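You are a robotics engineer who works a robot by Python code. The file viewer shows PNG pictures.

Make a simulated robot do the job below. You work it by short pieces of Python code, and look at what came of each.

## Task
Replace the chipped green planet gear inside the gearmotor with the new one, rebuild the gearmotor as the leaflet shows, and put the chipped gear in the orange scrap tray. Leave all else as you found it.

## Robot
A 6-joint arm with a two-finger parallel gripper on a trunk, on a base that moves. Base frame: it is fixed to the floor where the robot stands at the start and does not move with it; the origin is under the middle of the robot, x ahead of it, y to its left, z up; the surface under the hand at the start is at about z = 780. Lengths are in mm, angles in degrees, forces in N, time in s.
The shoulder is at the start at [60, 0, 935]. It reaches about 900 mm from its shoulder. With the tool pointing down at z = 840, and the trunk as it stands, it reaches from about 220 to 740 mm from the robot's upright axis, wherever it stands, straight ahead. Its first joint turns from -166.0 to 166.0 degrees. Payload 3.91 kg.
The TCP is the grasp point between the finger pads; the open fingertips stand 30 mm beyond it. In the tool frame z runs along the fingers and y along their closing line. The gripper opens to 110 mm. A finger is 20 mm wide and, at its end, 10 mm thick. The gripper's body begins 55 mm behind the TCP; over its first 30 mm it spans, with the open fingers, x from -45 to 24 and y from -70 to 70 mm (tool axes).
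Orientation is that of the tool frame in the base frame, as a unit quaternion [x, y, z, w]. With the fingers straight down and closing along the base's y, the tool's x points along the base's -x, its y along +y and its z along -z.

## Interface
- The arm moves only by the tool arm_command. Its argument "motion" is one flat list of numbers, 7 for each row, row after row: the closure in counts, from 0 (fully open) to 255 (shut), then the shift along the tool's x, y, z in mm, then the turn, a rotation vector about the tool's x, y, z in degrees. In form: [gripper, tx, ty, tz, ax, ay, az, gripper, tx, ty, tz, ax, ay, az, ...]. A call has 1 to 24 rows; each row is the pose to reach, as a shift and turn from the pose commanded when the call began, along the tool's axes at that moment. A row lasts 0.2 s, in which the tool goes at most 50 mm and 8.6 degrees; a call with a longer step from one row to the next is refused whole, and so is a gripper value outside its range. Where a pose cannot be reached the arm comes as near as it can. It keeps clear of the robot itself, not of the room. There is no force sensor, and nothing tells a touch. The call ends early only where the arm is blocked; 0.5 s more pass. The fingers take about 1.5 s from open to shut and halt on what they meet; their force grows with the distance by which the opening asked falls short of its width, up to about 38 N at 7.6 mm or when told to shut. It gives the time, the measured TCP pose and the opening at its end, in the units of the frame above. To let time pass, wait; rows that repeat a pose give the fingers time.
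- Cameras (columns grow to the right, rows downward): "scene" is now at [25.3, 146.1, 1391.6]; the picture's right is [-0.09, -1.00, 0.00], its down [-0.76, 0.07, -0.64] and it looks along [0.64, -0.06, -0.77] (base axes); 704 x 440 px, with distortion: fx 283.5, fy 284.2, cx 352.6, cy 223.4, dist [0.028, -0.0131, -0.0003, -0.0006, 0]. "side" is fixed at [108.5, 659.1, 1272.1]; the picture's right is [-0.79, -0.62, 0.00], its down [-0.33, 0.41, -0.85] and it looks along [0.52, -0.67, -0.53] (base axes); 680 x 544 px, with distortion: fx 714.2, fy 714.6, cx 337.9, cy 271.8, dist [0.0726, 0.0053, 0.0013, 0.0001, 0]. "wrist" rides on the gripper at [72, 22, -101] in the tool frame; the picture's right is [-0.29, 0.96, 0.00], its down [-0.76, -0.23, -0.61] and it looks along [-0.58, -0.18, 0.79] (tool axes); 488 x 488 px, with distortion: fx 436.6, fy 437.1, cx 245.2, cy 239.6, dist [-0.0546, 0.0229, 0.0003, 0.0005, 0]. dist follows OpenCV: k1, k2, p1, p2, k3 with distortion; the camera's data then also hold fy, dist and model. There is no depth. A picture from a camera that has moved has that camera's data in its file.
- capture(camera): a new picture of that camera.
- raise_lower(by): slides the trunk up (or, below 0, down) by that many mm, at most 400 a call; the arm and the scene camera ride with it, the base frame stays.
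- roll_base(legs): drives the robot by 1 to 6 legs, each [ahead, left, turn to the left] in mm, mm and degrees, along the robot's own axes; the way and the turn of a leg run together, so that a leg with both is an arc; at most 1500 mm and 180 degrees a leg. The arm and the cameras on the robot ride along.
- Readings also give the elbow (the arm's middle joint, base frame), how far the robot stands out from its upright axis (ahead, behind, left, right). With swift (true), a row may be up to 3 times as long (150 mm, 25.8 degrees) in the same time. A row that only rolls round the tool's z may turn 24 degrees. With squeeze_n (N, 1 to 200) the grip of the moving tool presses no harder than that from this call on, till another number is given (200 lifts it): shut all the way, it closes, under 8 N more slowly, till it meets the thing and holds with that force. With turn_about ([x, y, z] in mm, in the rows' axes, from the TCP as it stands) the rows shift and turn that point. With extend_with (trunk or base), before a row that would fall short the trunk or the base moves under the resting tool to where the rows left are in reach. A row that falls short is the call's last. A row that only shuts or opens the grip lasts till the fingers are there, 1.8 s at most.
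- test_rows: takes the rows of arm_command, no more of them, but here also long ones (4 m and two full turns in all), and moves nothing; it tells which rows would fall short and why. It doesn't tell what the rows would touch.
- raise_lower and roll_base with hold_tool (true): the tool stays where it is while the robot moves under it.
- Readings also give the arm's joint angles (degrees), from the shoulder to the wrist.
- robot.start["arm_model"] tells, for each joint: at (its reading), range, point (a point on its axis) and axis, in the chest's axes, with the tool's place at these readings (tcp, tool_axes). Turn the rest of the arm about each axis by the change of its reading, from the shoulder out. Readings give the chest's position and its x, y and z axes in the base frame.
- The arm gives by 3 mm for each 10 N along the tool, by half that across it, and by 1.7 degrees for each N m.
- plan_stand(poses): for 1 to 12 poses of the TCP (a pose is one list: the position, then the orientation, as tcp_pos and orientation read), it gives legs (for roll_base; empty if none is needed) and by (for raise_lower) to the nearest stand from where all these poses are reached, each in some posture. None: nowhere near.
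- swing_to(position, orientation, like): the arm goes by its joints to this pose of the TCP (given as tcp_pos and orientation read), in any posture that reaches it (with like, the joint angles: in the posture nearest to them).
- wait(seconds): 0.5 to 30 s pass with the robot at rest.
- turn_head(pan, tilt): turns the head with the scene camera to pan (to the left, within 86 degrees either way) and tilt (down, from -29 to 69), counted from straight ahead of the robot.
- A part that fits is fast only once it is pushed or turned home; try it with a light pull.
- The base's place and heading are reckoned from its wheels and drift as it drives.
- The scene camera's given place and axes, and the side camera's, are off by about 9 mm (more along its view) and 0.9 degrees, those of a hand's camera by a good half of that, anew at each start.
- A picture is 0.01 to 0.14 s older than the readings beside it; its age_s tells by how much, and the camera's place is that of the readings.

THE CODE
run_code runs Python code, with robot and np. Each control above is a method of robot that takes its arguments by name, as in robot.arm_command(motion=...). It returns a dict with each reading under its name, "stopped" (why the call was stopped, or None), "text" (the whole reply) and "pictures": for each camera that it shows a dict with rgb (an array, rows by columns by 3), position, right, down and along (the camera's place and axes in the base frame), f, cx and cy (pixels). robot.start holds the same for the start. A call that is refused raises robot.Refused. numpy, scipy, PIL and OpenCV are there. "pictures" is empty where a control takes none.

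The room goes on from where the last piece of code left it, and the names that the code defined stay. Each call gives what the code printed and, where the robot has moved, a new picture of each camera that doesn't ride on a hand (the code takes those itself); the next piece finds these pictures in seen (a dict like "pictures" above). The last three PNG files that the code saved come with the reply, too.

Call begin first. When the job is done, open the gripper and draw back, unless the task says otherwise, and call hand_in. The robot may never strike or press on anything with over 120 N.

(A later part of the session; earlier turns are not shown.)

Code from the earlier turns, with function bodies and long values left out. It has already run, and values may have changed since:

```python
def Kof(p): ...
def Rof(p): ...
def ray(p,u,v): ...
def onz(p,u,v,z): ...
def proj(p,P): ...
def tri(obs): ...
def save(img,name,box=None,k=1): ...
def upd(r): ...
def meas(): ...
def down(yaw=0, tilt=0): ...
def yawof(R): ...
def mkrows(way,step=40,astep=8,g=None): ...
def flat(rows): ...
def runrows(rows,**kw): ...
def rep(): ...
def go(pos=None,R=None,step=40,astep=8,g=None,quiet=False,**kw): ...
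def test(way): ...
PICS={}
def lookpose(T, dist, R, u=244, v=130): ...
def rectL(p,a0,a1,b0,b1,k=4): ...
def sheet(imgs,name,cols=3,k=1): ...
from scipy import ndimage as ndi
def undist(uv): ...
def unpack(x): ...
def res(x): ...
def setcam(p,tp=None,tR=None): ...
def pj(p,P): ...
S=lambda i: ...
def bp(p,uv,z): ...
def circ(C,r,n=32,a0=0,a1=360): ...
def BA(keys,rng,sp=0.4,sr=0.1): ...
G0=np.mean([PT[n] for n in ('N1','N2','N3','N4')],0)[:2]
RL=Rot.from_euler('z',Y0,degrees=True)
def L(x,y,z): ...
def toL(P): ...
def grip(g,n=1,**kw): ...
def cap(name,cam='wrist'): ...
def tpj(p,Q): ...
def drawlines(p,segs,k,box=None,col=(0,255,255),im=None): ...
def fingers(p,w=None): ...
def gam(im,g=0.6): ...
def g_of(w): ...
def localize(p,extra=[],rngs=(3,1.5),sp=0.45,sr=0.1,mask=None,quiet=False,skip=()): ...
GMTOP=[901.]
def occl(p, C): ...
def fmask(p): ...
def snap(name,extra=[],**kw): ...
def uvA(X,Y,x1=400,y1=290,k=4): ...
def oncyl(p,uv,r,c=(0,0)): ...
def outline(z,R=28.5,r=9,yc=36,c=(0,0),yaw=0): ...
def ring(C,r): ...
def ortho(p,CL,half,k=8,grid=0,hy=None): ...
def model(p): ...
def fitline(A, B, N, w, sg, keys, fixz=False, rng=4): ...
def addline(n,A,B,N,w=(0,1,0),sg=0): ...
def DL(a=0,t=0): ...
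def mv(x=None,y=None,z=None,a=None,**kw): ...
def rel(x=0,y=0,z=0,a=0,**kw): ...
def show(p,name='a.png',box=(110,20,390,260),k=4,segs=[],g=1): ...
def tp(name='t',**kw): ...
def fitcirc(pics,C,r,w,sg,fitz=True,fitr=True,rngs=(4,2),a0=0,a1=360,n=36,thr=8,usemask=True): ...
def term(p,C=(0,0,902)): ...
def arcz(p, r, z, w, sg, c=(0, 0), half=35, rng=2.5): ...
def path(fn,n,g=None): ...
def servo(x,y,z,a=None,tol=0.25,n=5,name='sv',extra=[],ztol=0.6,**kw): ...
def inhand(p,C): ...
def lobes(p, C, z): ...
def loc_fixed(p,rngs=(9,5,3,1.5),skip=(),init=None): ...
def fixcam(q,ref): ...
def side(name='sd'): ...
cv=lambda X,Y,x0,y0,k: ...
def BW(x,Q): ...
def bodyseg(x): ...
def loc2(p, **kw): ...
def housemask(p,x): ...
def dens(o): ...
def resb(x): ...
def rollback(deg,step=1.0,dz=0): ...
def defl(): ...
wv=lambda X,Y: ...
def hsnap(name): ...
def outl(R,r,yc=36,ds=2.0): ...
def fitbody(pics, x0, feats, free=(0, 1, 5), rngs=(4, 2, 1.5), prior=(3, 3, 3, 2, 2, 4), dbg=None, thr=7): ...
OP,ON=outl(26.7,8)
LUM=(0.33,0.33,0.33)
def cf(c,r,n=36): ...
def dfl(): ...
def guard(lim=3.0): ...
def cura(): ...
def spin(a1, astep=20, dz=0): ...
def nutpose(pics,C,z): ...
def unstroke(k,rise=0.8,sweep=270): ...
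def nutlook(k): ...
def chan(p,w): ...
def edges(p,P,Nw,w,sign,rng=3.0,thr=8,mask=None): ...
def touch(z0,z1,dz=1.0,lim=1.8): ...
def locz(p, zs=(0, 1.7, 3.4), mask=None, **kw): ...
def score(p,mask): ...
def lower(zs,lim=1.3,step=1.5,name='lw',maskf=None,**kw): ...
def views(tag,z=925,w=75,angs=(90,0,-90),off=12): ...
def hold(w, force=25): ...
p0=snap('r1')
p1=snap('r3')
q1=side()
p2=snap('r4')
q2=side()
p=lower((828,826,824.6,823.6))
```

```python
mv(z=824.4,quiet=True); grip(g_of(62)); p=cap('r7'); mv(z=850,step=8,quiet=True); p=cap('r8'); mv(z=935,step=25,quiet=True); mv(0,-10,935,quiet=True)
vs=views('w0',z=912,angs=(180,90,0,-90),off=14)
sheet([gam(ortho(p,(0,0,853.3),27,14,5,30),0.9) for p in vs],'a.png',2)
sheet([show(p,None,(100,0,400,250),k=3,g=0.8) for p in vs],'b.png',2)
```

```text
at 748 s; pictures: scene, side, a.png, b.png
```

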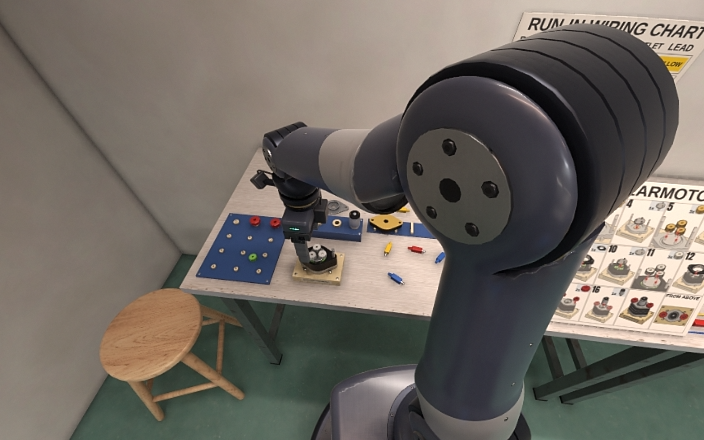

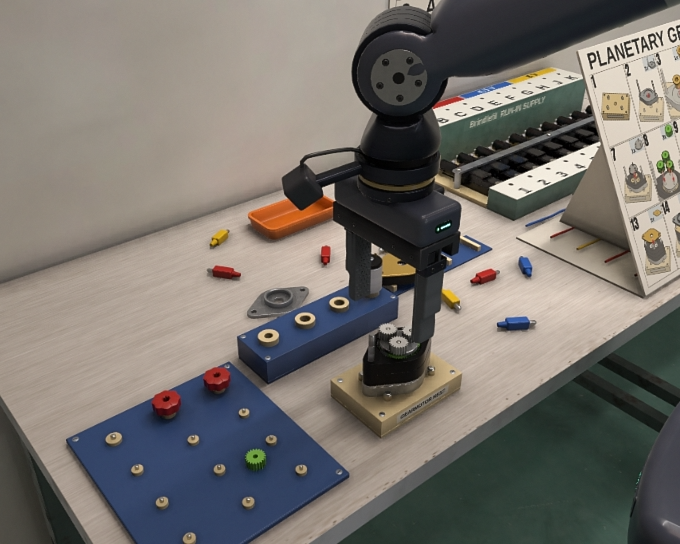

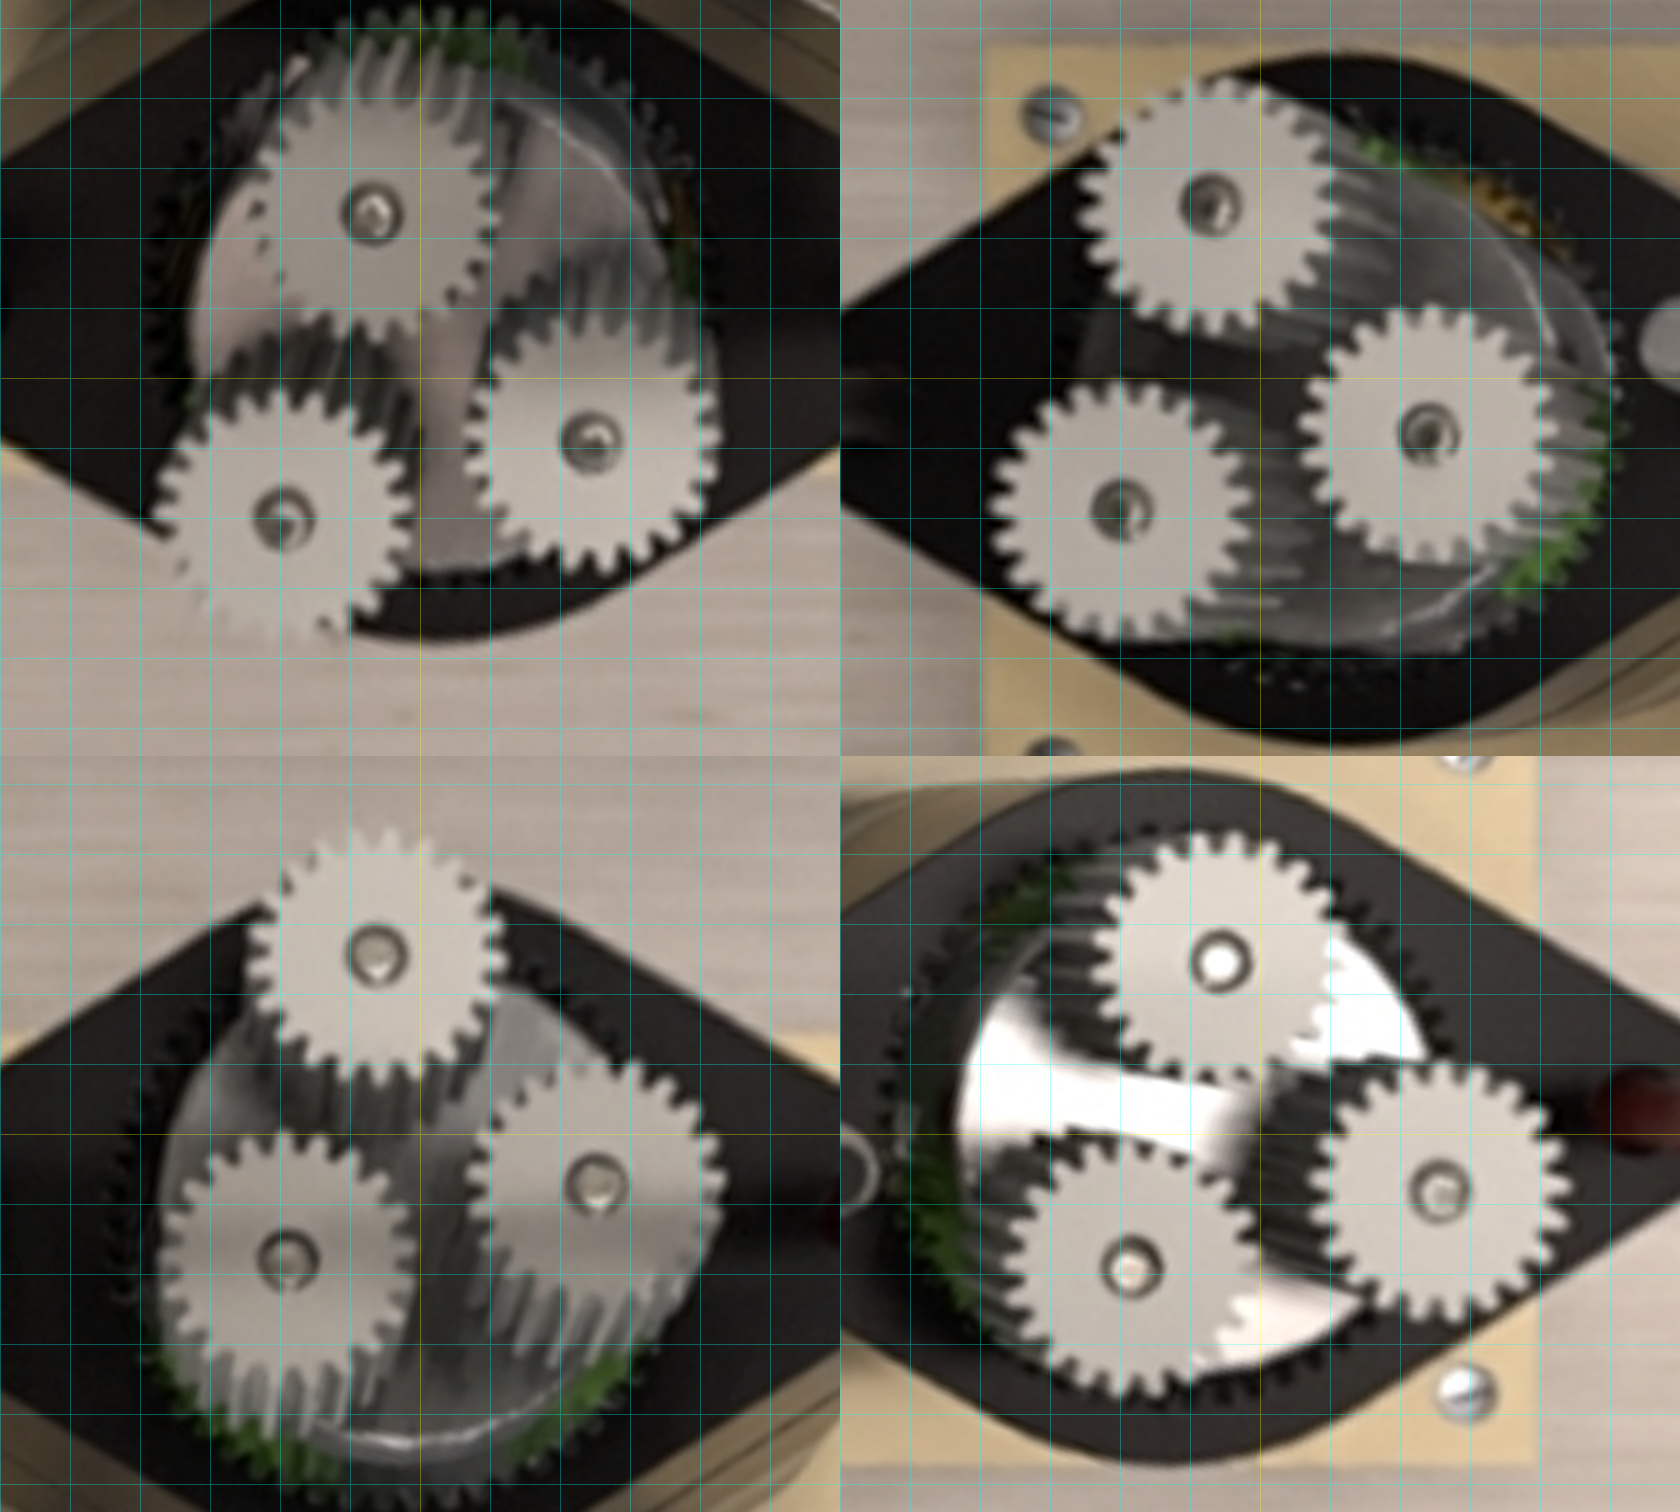

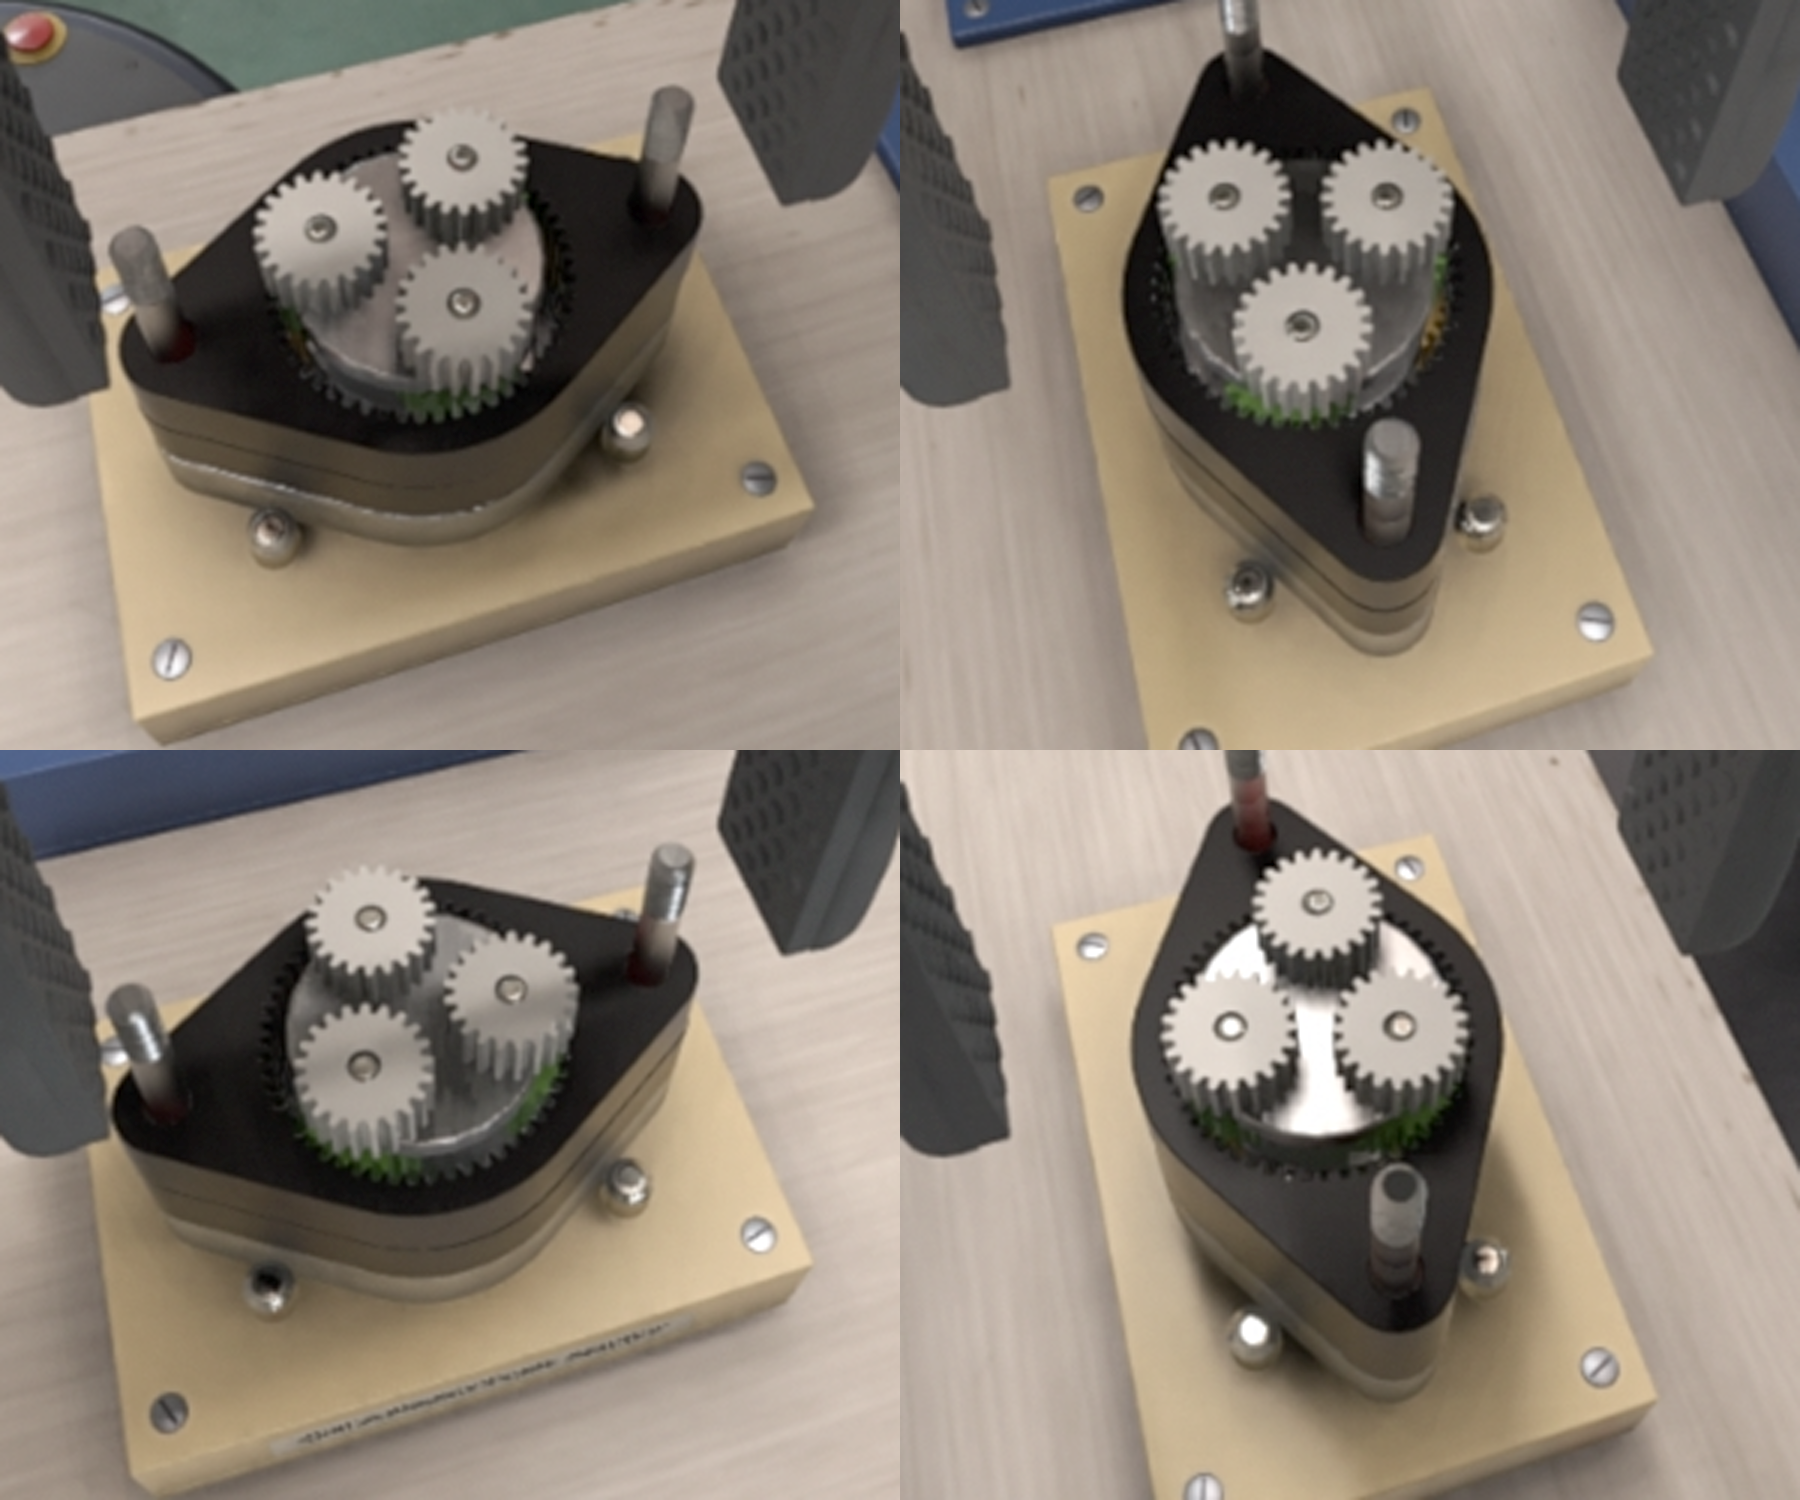

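```python
def samp(p,PL_,w=LUM):
    PW=np.asarray(PL_,float)@RL.as_matrix().T+np.r_[G0,0]; uv=pj(p,PW)
    return ndi.map_coordinates(p['rgb'].astype(float)@np.array(w,float),[uv[...,1],uv[...,0]],order=1,mode='nearest'),uv
def polar(p,C,r,w=LUM,n=720):
    a=np.arange(n)*2*np.pi/n; v,uv=samp(p,np.c_[C[0]+r*np.cos(a),C[1]+r*np.sin(a),np.full(n,C[2])],w)
    m=fmask(p) if 'etp' in p else np.ones(p['rgb'].shape[:2],bool); ui=np.clip(uv.round().astype(int),0,487)
    return a,v,m[ui[:,1],ui[:,0]]&(uv[:,1]>1)
def gearfit(pics,C,nt=21,r=8.5,w=LUM,fitc=True,sgn=1):
    # local tooth phase all round the rim -> mean phase and centre error
    C=np.array(C,float)
    for it in range(3 if fitc else 1):
        A=[];Z=[]
        for p in pics:
            a,v,m=polar(p,C,r,w); k=int(720/nt)*2
            hp=v-ndi.uniform_filter1d(v,int(round(720/nt)),mode='wrap'); z=ndi.gaussian_filter1d((hp*np.cos(nt*a)),k/4,mode='wrap')+1j*ndi.gaussian_filter1d((hp*np.sin(nt*a)),k/4,mode='wrap')
            ok=ndi.minimum_filter1d(m.astype(int),k,mode='wrap')>0; A.append(a[ok][::6]); Z.append(sgn*z[ok][::6])
        A=np.concatenate(A);Z=np.concatenate(Z); z0=Z.sum(); ph=np.angle(Z/z0); wt=np.minimum(abs(Z),np.percentile(abs(Z),70))*(abs(ph)<1.0)
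        M=np.c_[np.ones(len(A)),-np.sin(A),np.cos(A)] if fitc else np.ones((len(A),1))
        co=np.linalg.lstsq(M*wt[:,None],ph/nt*wt,rcond=None)[0]
        if fitc: C[:2]+=co[1:]*r
    per=360/nt; return C,(np.degrees(np.angle(z0)/nt+co[0]))%per,abs(z0)/abs(Z).sum()
W0=vs
for nt in (20,21,22): print(nt,gearfit(vs,(12.2,3.2,854.2),nt))
WH={}
for nm,c in dict(A=(12.2,3.2),B=(-4.1,-12.5),C=(-9.6,9.5)).items():
    cc=fitcirc(vs,(*c,854.2),2.2,LUM,-1,rngs=(2,1.2),n=20); print(nm,cc)
    WH[nm]=gearfit(vs,cc[0][:3]); print('  ',WH[nm],[np.round(gearfit([p],cc[0][:3])[1],2) for p in vs])
cen=np.mean([v[0] for v in WH.values()],0); print(cen,[(np.hypot(*(v[0]-cen)[:2]).round(2),np.degrees(np.arctan2(*(v[0]-cen)[1::-1])).round(2)) for v in WH.values()])
for y in (36,-36): print(fitcirc(vs,(-0.5 if y>0 else 0,y,870.5),2.1,LUM,0,rngs=(2.5,1.5),n=20))
fr=[(OP,ON,'far',LUM,-1),(OP,ON,'near',LUM,-1)]
xr2=fitbody(vs,np.r_[-0.5,-0.3,841,0,0,1],fr,free=(0,1,2,5),rngs=(3,1.5),thr=5)
```

```text
20 (array([ 11.96,   3.67, 854.2 ]), np.float64(5.127749762374704), np.float64(0.5149651226556995))
21 (array([ 12.22,   3.18, 854.2 ]), np.float64(10.500114135049227), np.float64(0.9299391857790152))
22 (array([ 12.4 ,   2.61, 854.2 ]), np.float64(14.89441774470992), np.float64(0.620930048096523))
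A (array([ 12.22,   3.16, 854.04,   2.29]), 80, np.float64(0.66))
   (array([ 12.25,   3.16, 854.04]), np.float64(10.437646014649701), np.float64(0.9343296452612033)) [np.float64(10.54), np.float64(10.51), np.float64(10.25), np.float64(10.57)]
B (array([ -4.11, -12.41, 854.11,   2.3 ]), 78, np.float64(0.5))
   (array([ -4.07, -12.35, 854.11]), np.float64(15.733995414586023), np.float64(0.9805604402525746)) [np.float64(15.84), np.float64(15.8), np.float64(15.75), np.float64(15.74)]
C (array([ -9.49,   9.46, 854.06,   2.26]), 80, np.float64(0.57))
   (array([ -9.46,   9.47, 854.06]), np.float64(2.2370434274879085), np.float64(0.9583372941282164)) [np.float64(2.32), np.float64(2.38), np.float64(2.24), np.float64(2.19)]
[ -0.43   0.09 854.07] [(np.float64(13.04), np.float64(13.61)), (np.float64(12.97), np.float64(-106.3)), (np.float64(13.02), np.float64(133.94))]
(array([ -0.79,  35.73, 870.39,   2.21]), 50, np.float64(1.02))
(array([  0.4 , -35.63, 870.75,   2.12]), 55, np.float64(1.09))
fit [ -0.26   0.47 841.06   0.     0.     0.88] n 342 rms 0.57 sd [0.02 0.03 0.04 0.06]
at 748 s; pictures: none, as the robot has not moved
```

```python
p=snap('r0'); show(p,'a.png',box=(0,0,488,488),k=2)
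s=side(); save(s['rgb'],'b.png',None,2)
sheet([ortho(q,(0,0,854),45,6) for q in W0],'c.png',cols=2)
```

```text
loc: tcpL [ -0.05  14.06 912.11] dL [-0.05  0.06  0.11] drot [-0.    0.    0.01] sd [0.19 0.18 0.2 ] rms 0.31 65 N2 N3 n-x n+x n+y n-y
at 748 s; pictures: scene, side, a.png, b.png, c.png
```

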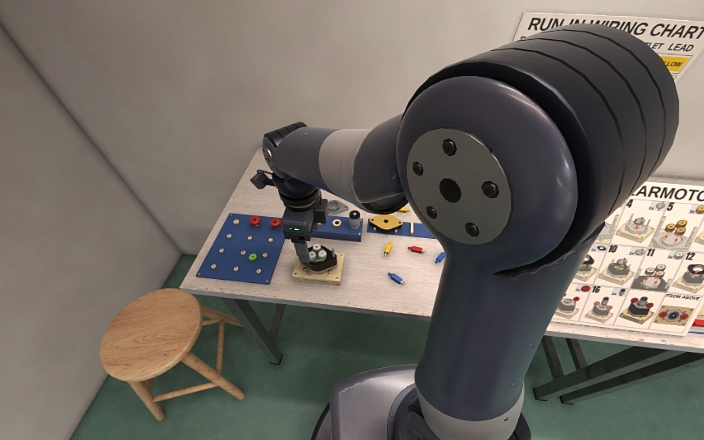

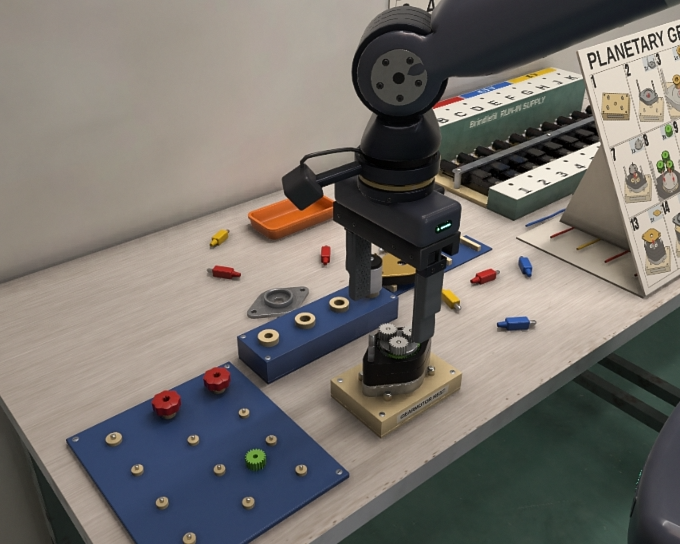

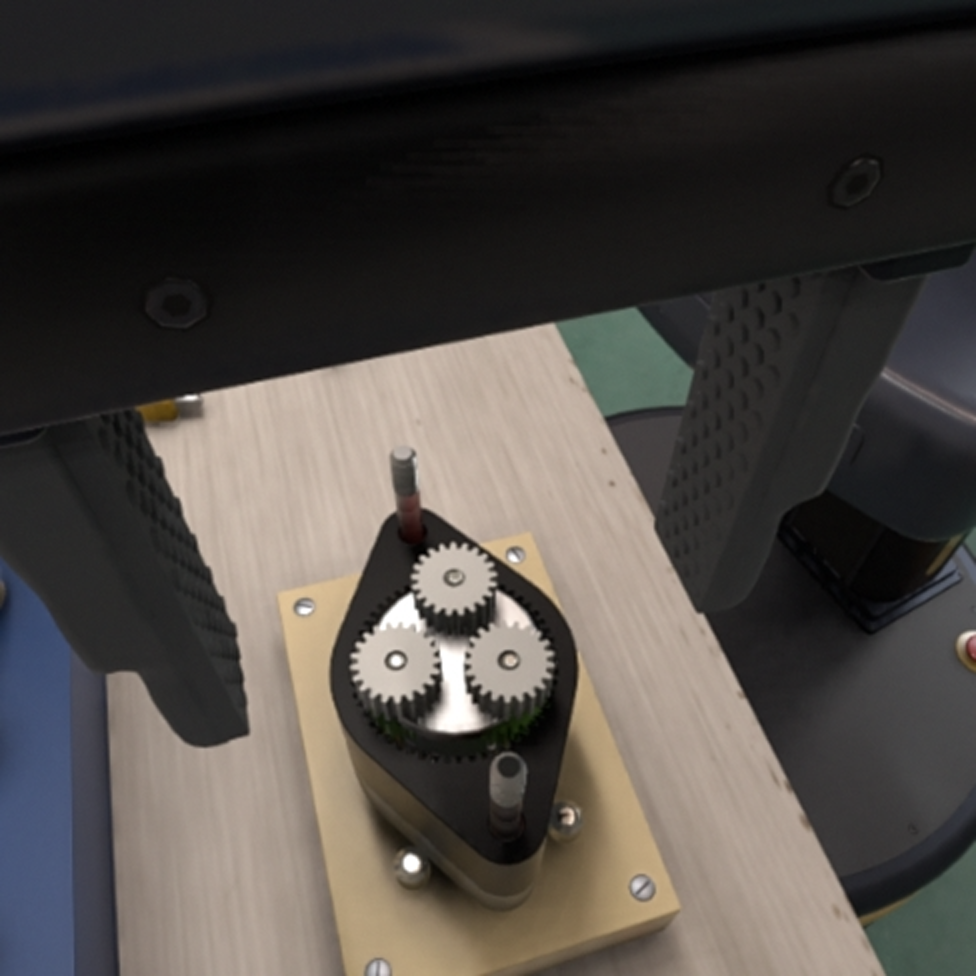

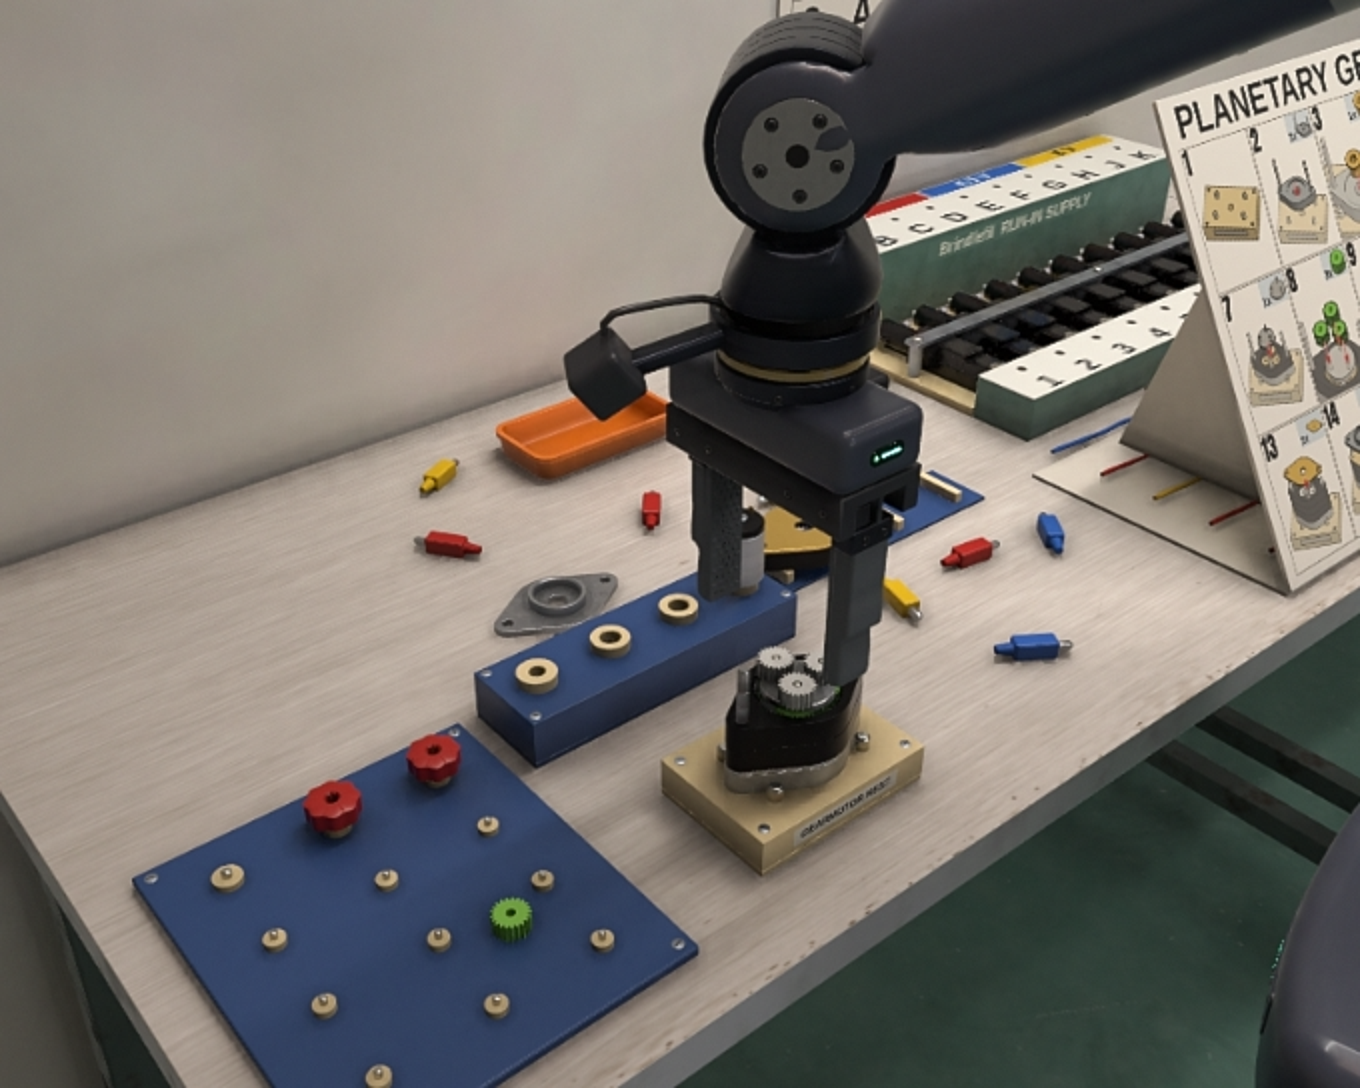

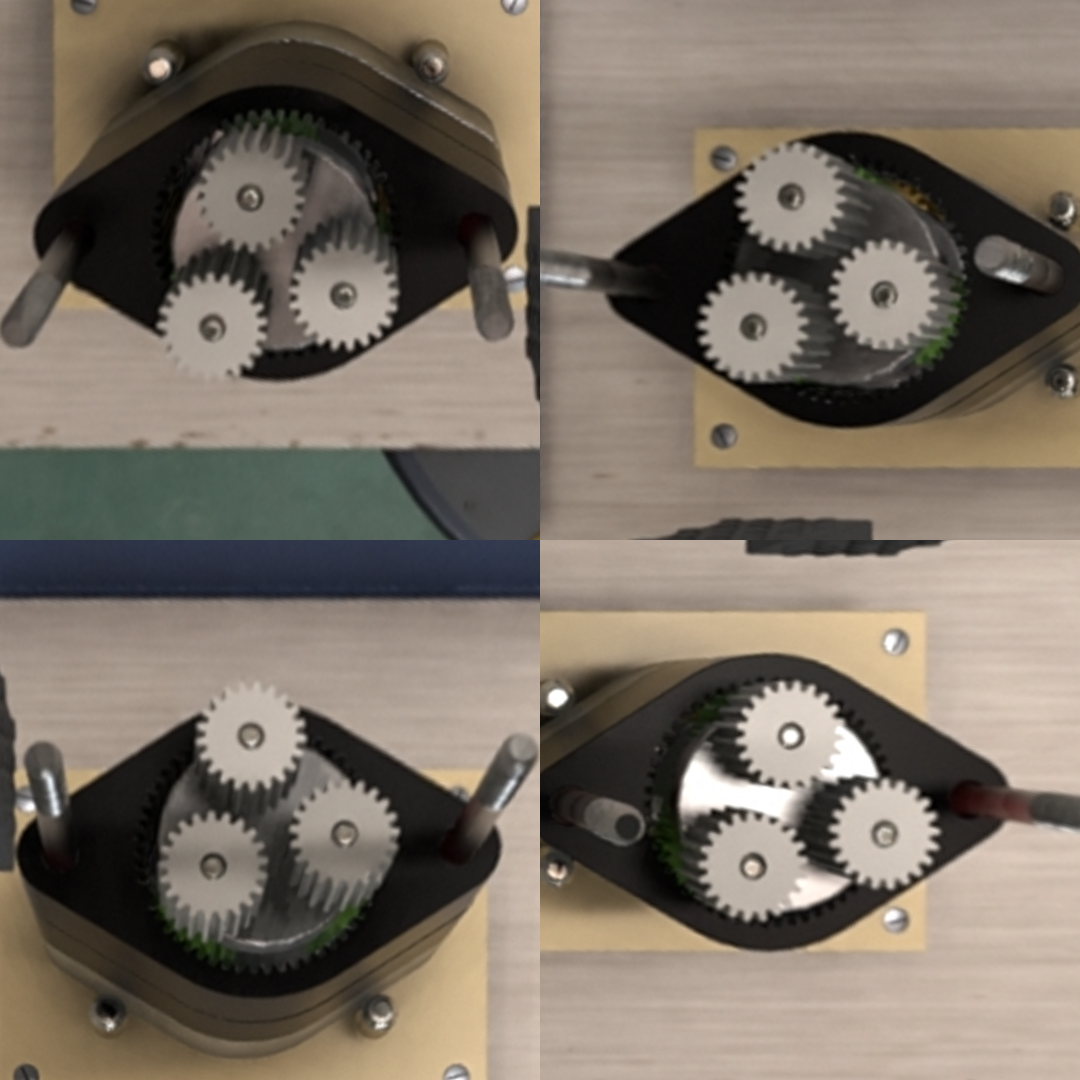

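```python
mv(0,6,912,quiet=True); spin(0); spin(74.9); grip(g_of(50))
p=servo(1.4,6.3,890,74.9,name='wc0',step=8)
mv(z=875.5,step=4,quiet=True); p=snap('wc1'); defl()
for k in 'ABC': print(k,gearfit([p],WH[k][0]))
show(p,'a.png',box=(100,0,400,260),k=4)
s=side(); save(s['rgb'][270:420,330:480],'b.png',None,6)
```

```text
servo 4 tcpL [  1.6    6.16 889.75] cmd [  0.95   6.08 890.91] drot [0.   0.05 0.01]
loc: tcpL [  1.29   6.84 874.9 ] dL [ 0.34  0.76 -0.6 ] drot [ 0.05 -0.01  0.06] sd [0.11 0.14 0.17] rms 0.38 57 C2 N3 n-x n+x n-y 
defl L [ 0.54  0.48 -0.8 ] rot [0.33 0.32 0.06]
A (array([ 11.79,   3.27, 854.04]), np.float64(10.682773020525213), np.float64(0.98872979722258))
B (array([ -4.49, -12.31, 854.11]), np.float64(15.839879412934232), np.float64(0.9991101921529563))
C (array([ -9.86,   9.41, 854.06]), np.float64(2.363600770915889), np.float64(0.9990344270485928))
at 759 s; pictures: scene, side, a.png, b.png
```

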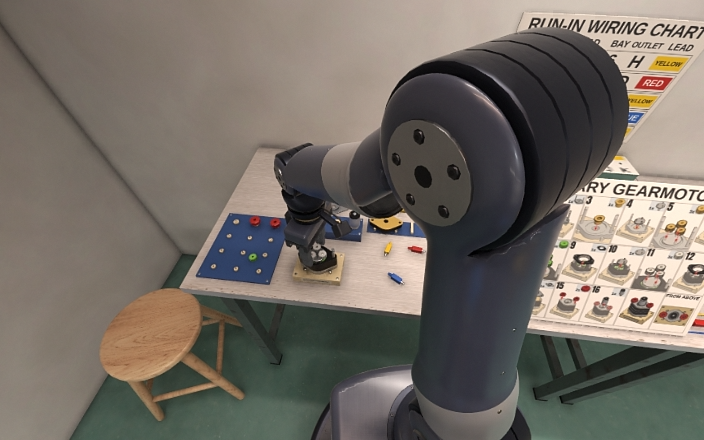

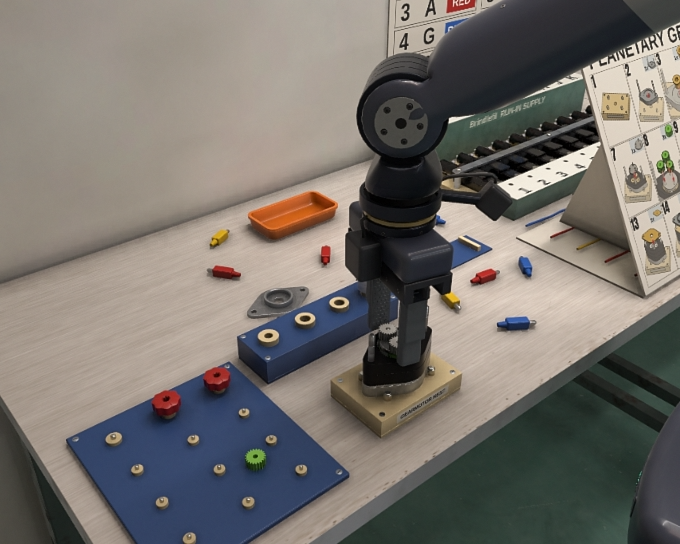

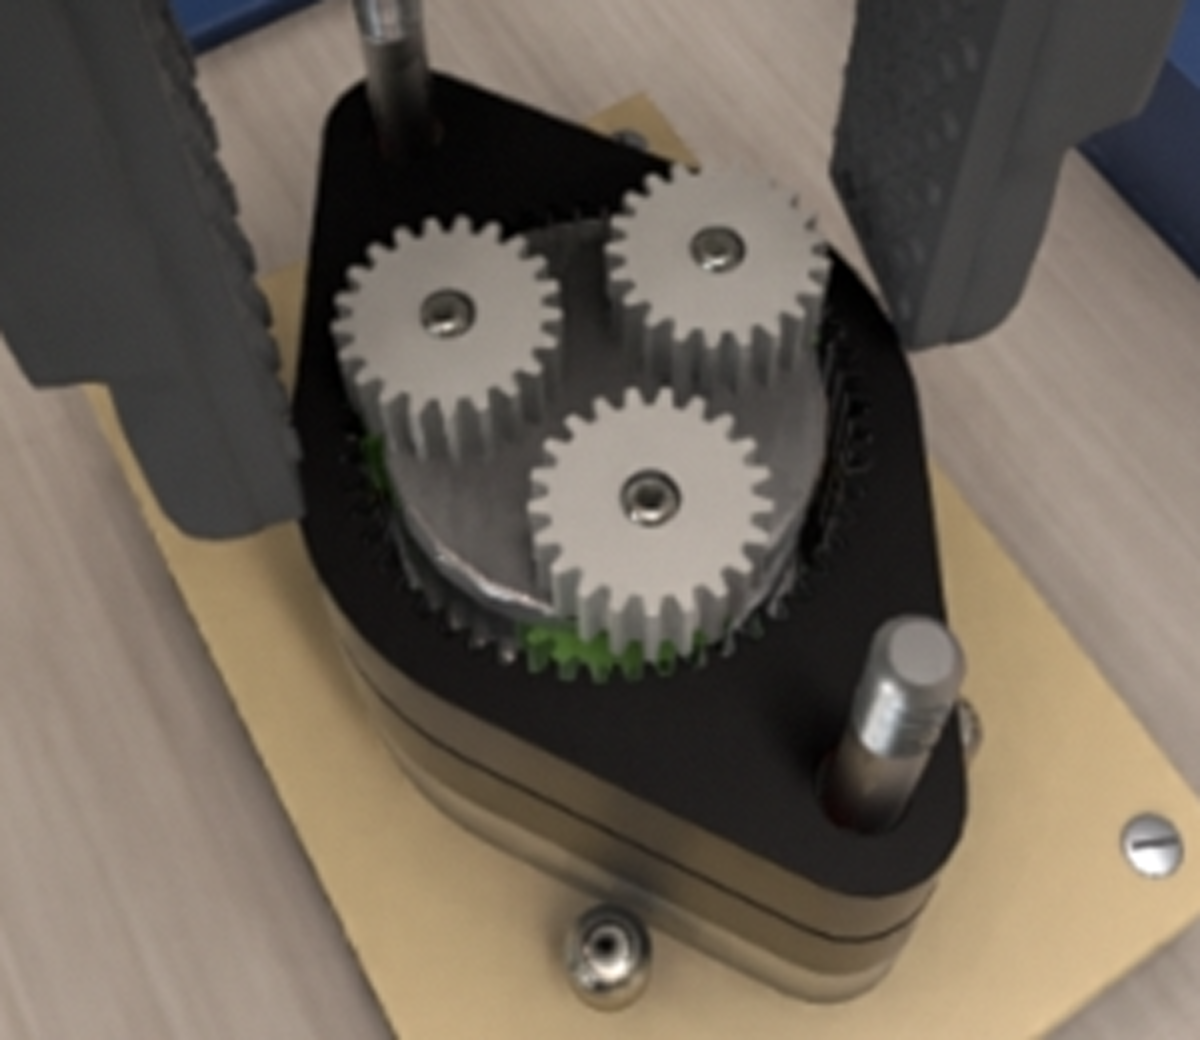

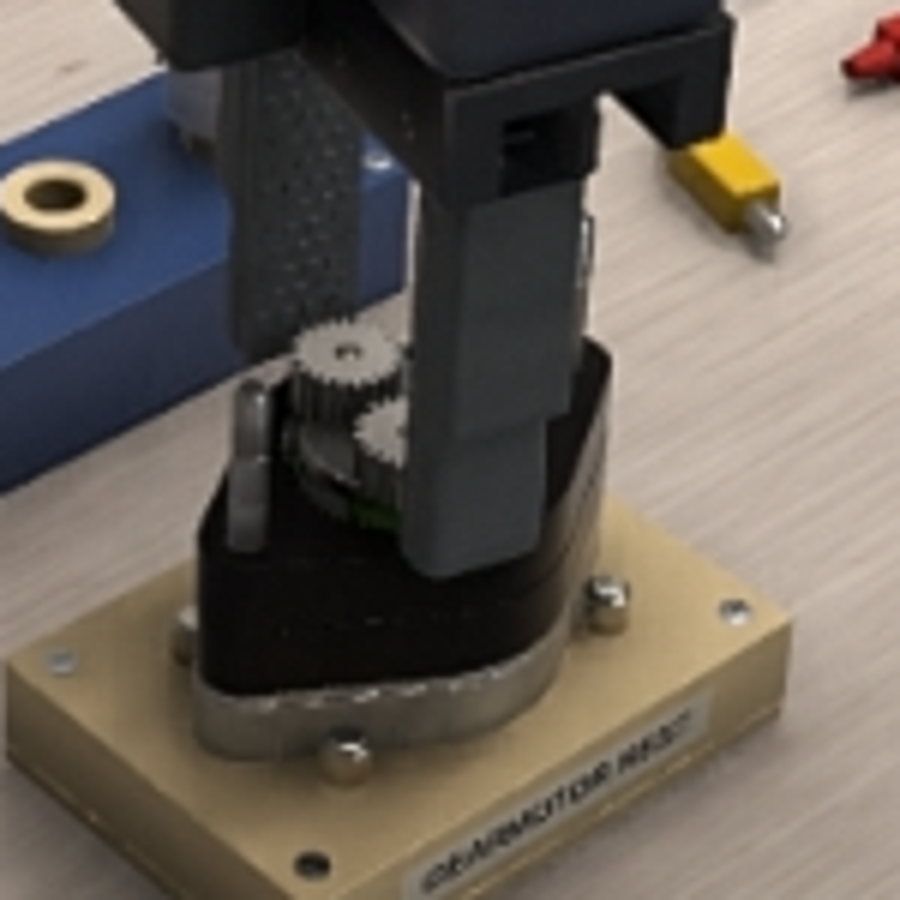

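```python
print(grip(g_of(44),squeeze_n=7)); print(grip(g_of(37),n=3,squeeze_n=7))
p=snap('wc2')
for k in 'ABC': print(k,gearfit([p],WH[k][0]))
print(grip(g_of(36),n=3,squeeze_n=20)); p=snap('wc3'); defl()
for k in 'ABC': print(k,gearfit([p],WH[k][0]))
i0=show(p,None,box=(100,0,400,260),k=3)
mv(z=879,step=1.5,quiet=True); q=snap('wc4'); defl(); dz=toL(q['etp'])[2]-toL(p['etp'])[2]
for k in 'ABC': print(k,gearfit([q],WH[k][0]+[0,0,dz]))
sheet([i0,show(q,None,box=(100,0,400,260),k=3)],'a.png',cols=2)
s=side(); save(s['rgb'][270:420,330:480],'b.png',None,6)
```

```text
46.4
37.9
loc: tcpL [  1.26   6.17 875.61] dL [0.31 0.09 0.11] drot [-0.05 -0.12  0.11] sd [0.09 0.12 0.12] rms 0.49 99 B4 C2 N3 n-x n+x n-y 
A (array([ 11.69,   2.98, 854.04]), np.float64(13.085095484584315), np.float64(0.999447259282788))
B (array([ -4.43, -12.55, 854.11]), np.float64(14.486320034063255), np.float64(0.9988270663243516))
C (array([ -9.37,   9.35, 854.06]), np.float64(1.3067780231622834), np.float64(0.9990283289510195))
37.5
loc: tcpL [  1.46   6.68 874.82] dL [ 0.52  0.6  -0.68] drot [-0.08 -0.11  0.14] sd [0.09 0.12 0.12] rms 0.47 99 B4 C2 N3 n-x n+x n-y 
defl L [ 0.49  0.67 -1.  ] rot [0.   0.   0.06]
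A (array([ 11.7 ,   2.95, 854.04]), np.float64(15.397917304149257), np.float64(0.9995480901608663))
B (array([ -4.6 , -12.34, 854.11]), np.float64(14.15875872129741), np.float64(0.9995609854069236))
C (array([ -9.26,   9.56, 854.06]), np.float64(16.63494684100089), np.float64(0.9997612192890282))
loc: tcpL [  1.74   6.12 878.17] dL [ 0.8   0.04 -0.83] drot [-0.09 -0.08  0.13] sd [0.09 0.13 0.12] rms 0.43 98 B4 C2 N3 n-x n+x n-y 
defl L [ 0.66  1.32 -0.3 ] rot [0.   0.   0.06]
A (array([ 11.94,   2.37, 857.38]), np.float64(15.695013915072414), np.float64(0.9905916303858311))
B (array([ -4.38, -12.98, 857.45]), np.float64(14.080531023271012), np.float64(0.9994975469465601))
C (array([ -9.  ,   8.99, 857.41]), np.float64(16.52080412465717), np.float64(0.9997715327213378))
at 764 s; pictures: scene, side, a.png, b.png
```

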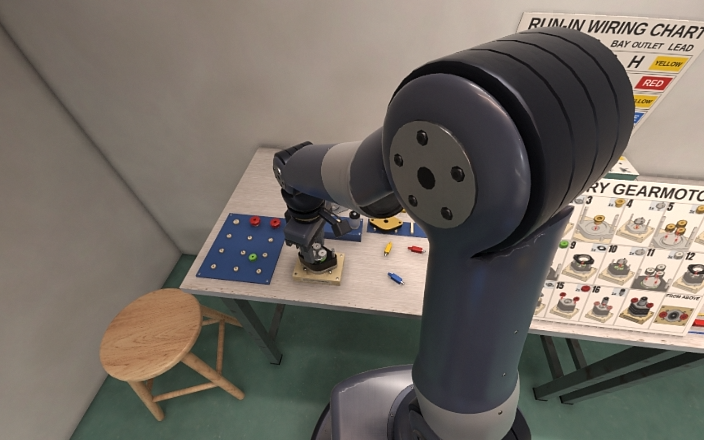

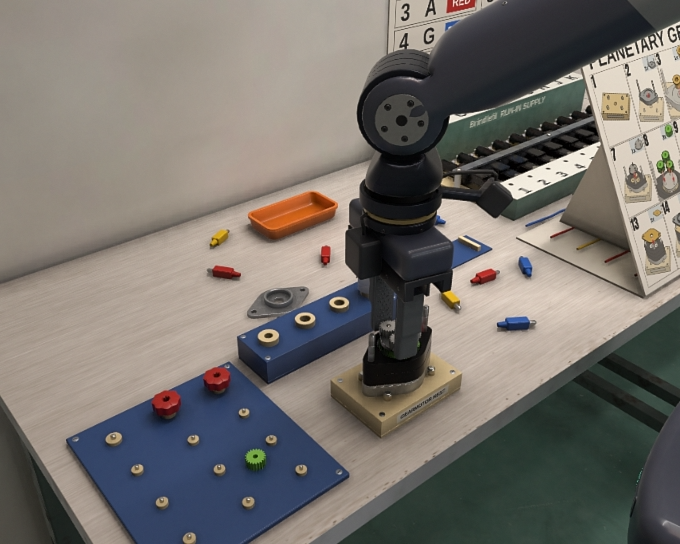

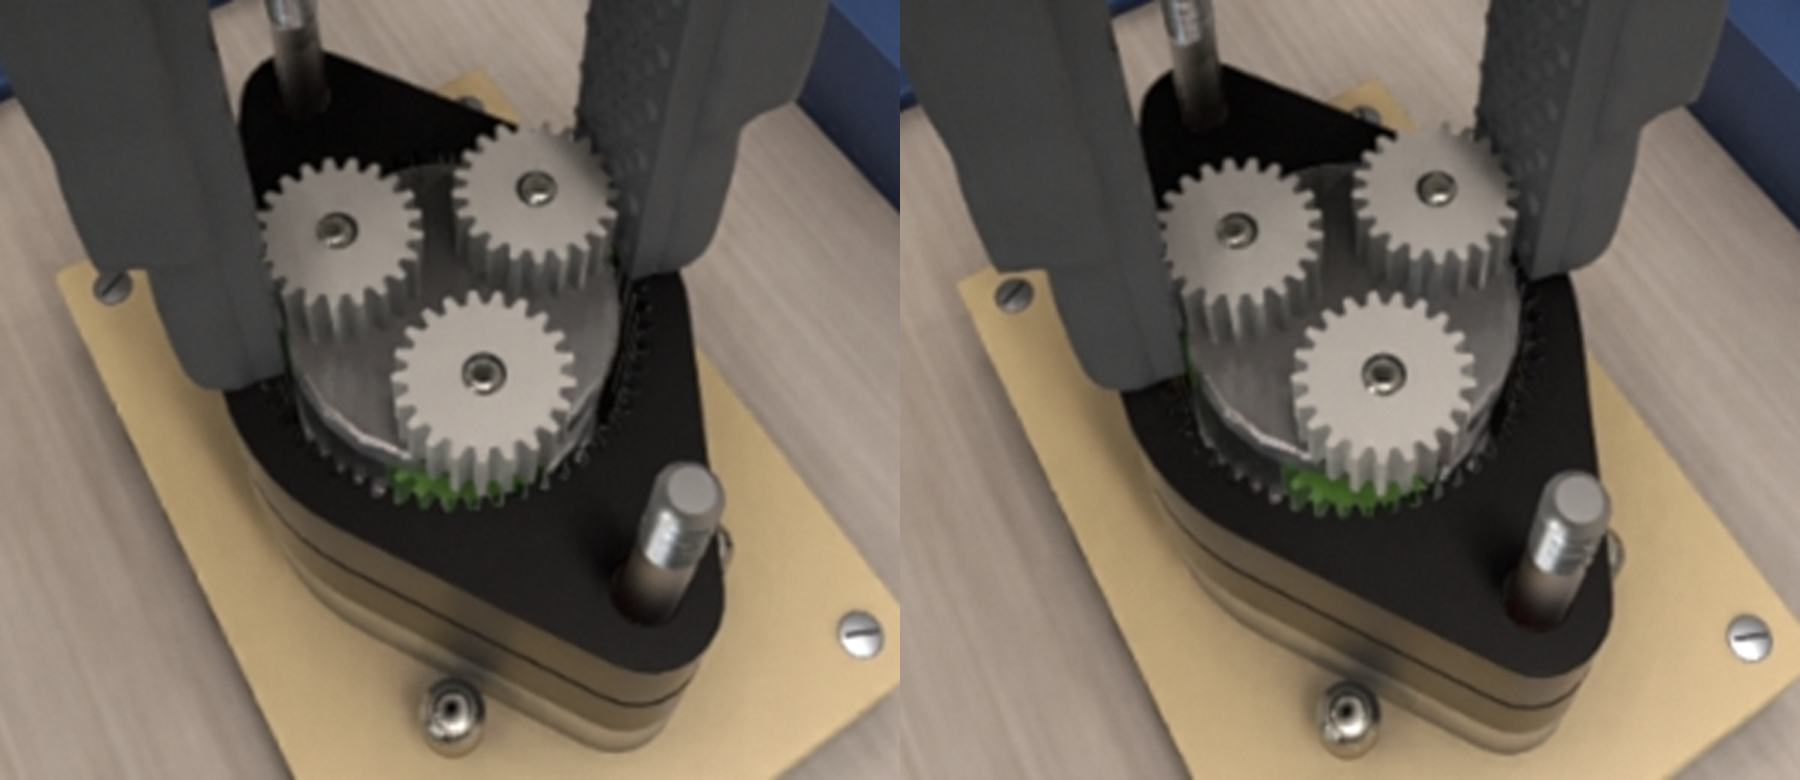

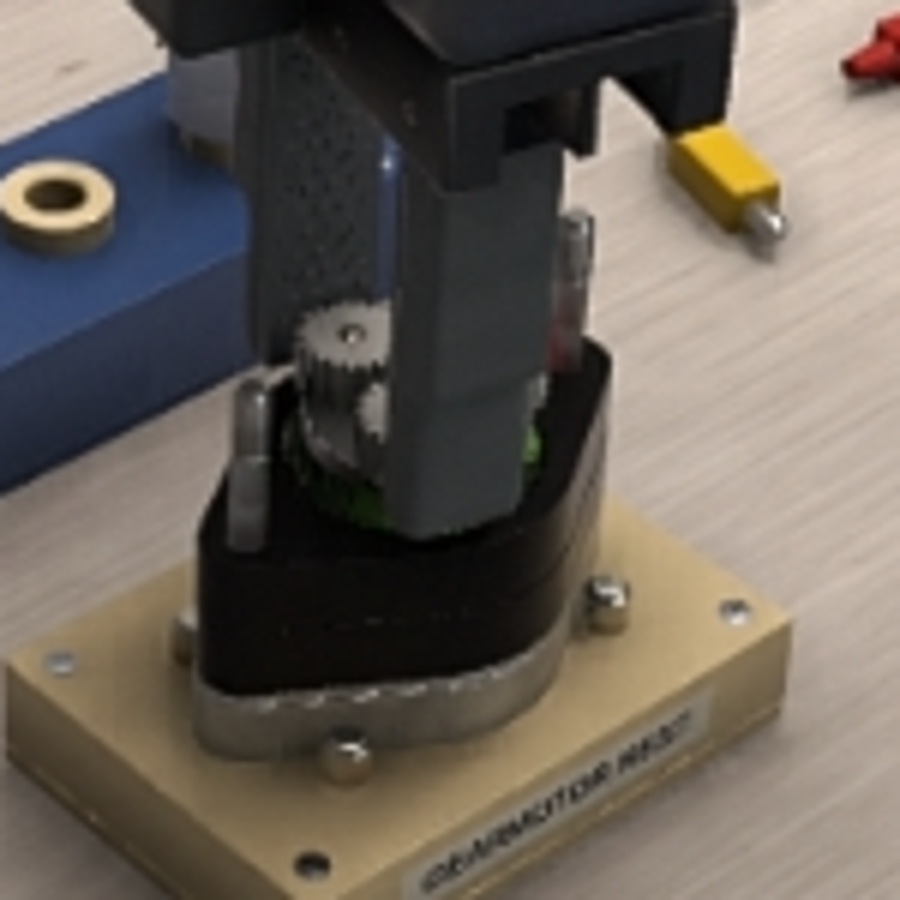

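```python
WCg=dict(p=PICS['wc3'],tcp=toL(PICS['wc3']['etp']))
def whand(p,ref=None):
    # planets in the tool frame, from the picture alone
    ref=ref or WCg['p']; q=dict(p); setcam(q,ref['etp'],ref['etR']); o={}
    for k in 'ABC': o[k]=gearfit([q],WH[k][0])
    cen=np.mean([o[k][0] for k in 'ABC'],0); an=np.mean([(np.degrees(np.arctan2(*(o[k][0]-cen)[1::-1]))-b+180)%360-180 for k,b in zip('ABC',(0,-120,120))])
    print('  in hand: cen',cen[:2],'ang %.1f'%an,'ph',[round(float(o[k][1]),1) for k in 'ABC'],'q',[round(float(o[k][2]),2) for k in 'ABC'],'w',p['w']); return cen,an,o
whand(PICS['wc2']);whand(PICS['wc3']);whand(PICS['wc4'])
ims=[]
for z in (884,890,897):
    mv(z=z,step=2,quiet=True); q=snap('wc_%d'%z); whand(q); ims.append(show(q,None,box=(100,0,400,260),k=2))
sheet(ims,'a.png',cols=3)
s=side(); save(s['rgb'][270:420,330:480],'b.png',None,6)
```

```text
in hand: cen [-0.72  0.06] ang 13.3 ph [13.1, 14.5, 1.3] q [1.0, 1.0, 1.0] w 37.9
  in hand: cen [-0.72  0.06] ang 12.6 ph [15.4, 14.2, 16.6] q [1.0, 1.0, 1.0] w 37.5
  in hand: cen [-0.75  0.03] ang 12.5 ph [15.7, 14.1, 16.5] q [0.99, 1.0, 1.0] w 37.5
loc: tcpL [  1.41   6.18 883.9 ] dL [ 0.47  0.11 -0.1 ] drot [-0.08 -0.1   0.14] sd [0.09 0.13 0.11] rms 0.42 109 B4 C2 N2 N3 n-x n+x n-y 
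  in hand: cen [-0.76  0.02] ang 12.6 ph [16.2, 14.0, 16.4] q [0.97, 1.0, 1.0] w 37.5
loc: tcpL [  1.33   6.49 889.62] dL [ 0.38  0.42 -0.38] drot [-0.07 -0.11  0.14] sd [0.1  0.13 0.12] rms 0.39 109 B4 C2 N2 N3 n-x n+x n-y 
  in hand: cen [-0.76 -0.02] ang 12.5 ph [15.9, 14.0, 16.3] q [0.92, 1.0, 1.0] w 37.5
loc: tcpL [  0.95   6.   896.64] dL [ 0.   -0.08 -0.36] drot [-0.1  -0.06  0.14] sd [0.11 0.13 0.11] rms 0.42 129 B4 C2 C3 N2 N3 n-x n+x n+y n-y 
  in hand: cen [-0.76 -0.08] ang 12.3 ph [15.6, 14.0, 16.2] q [0.88, 1.0, 1.0] w 37.5
at 769 s; pictures: scene, side, a.png, b.png
```

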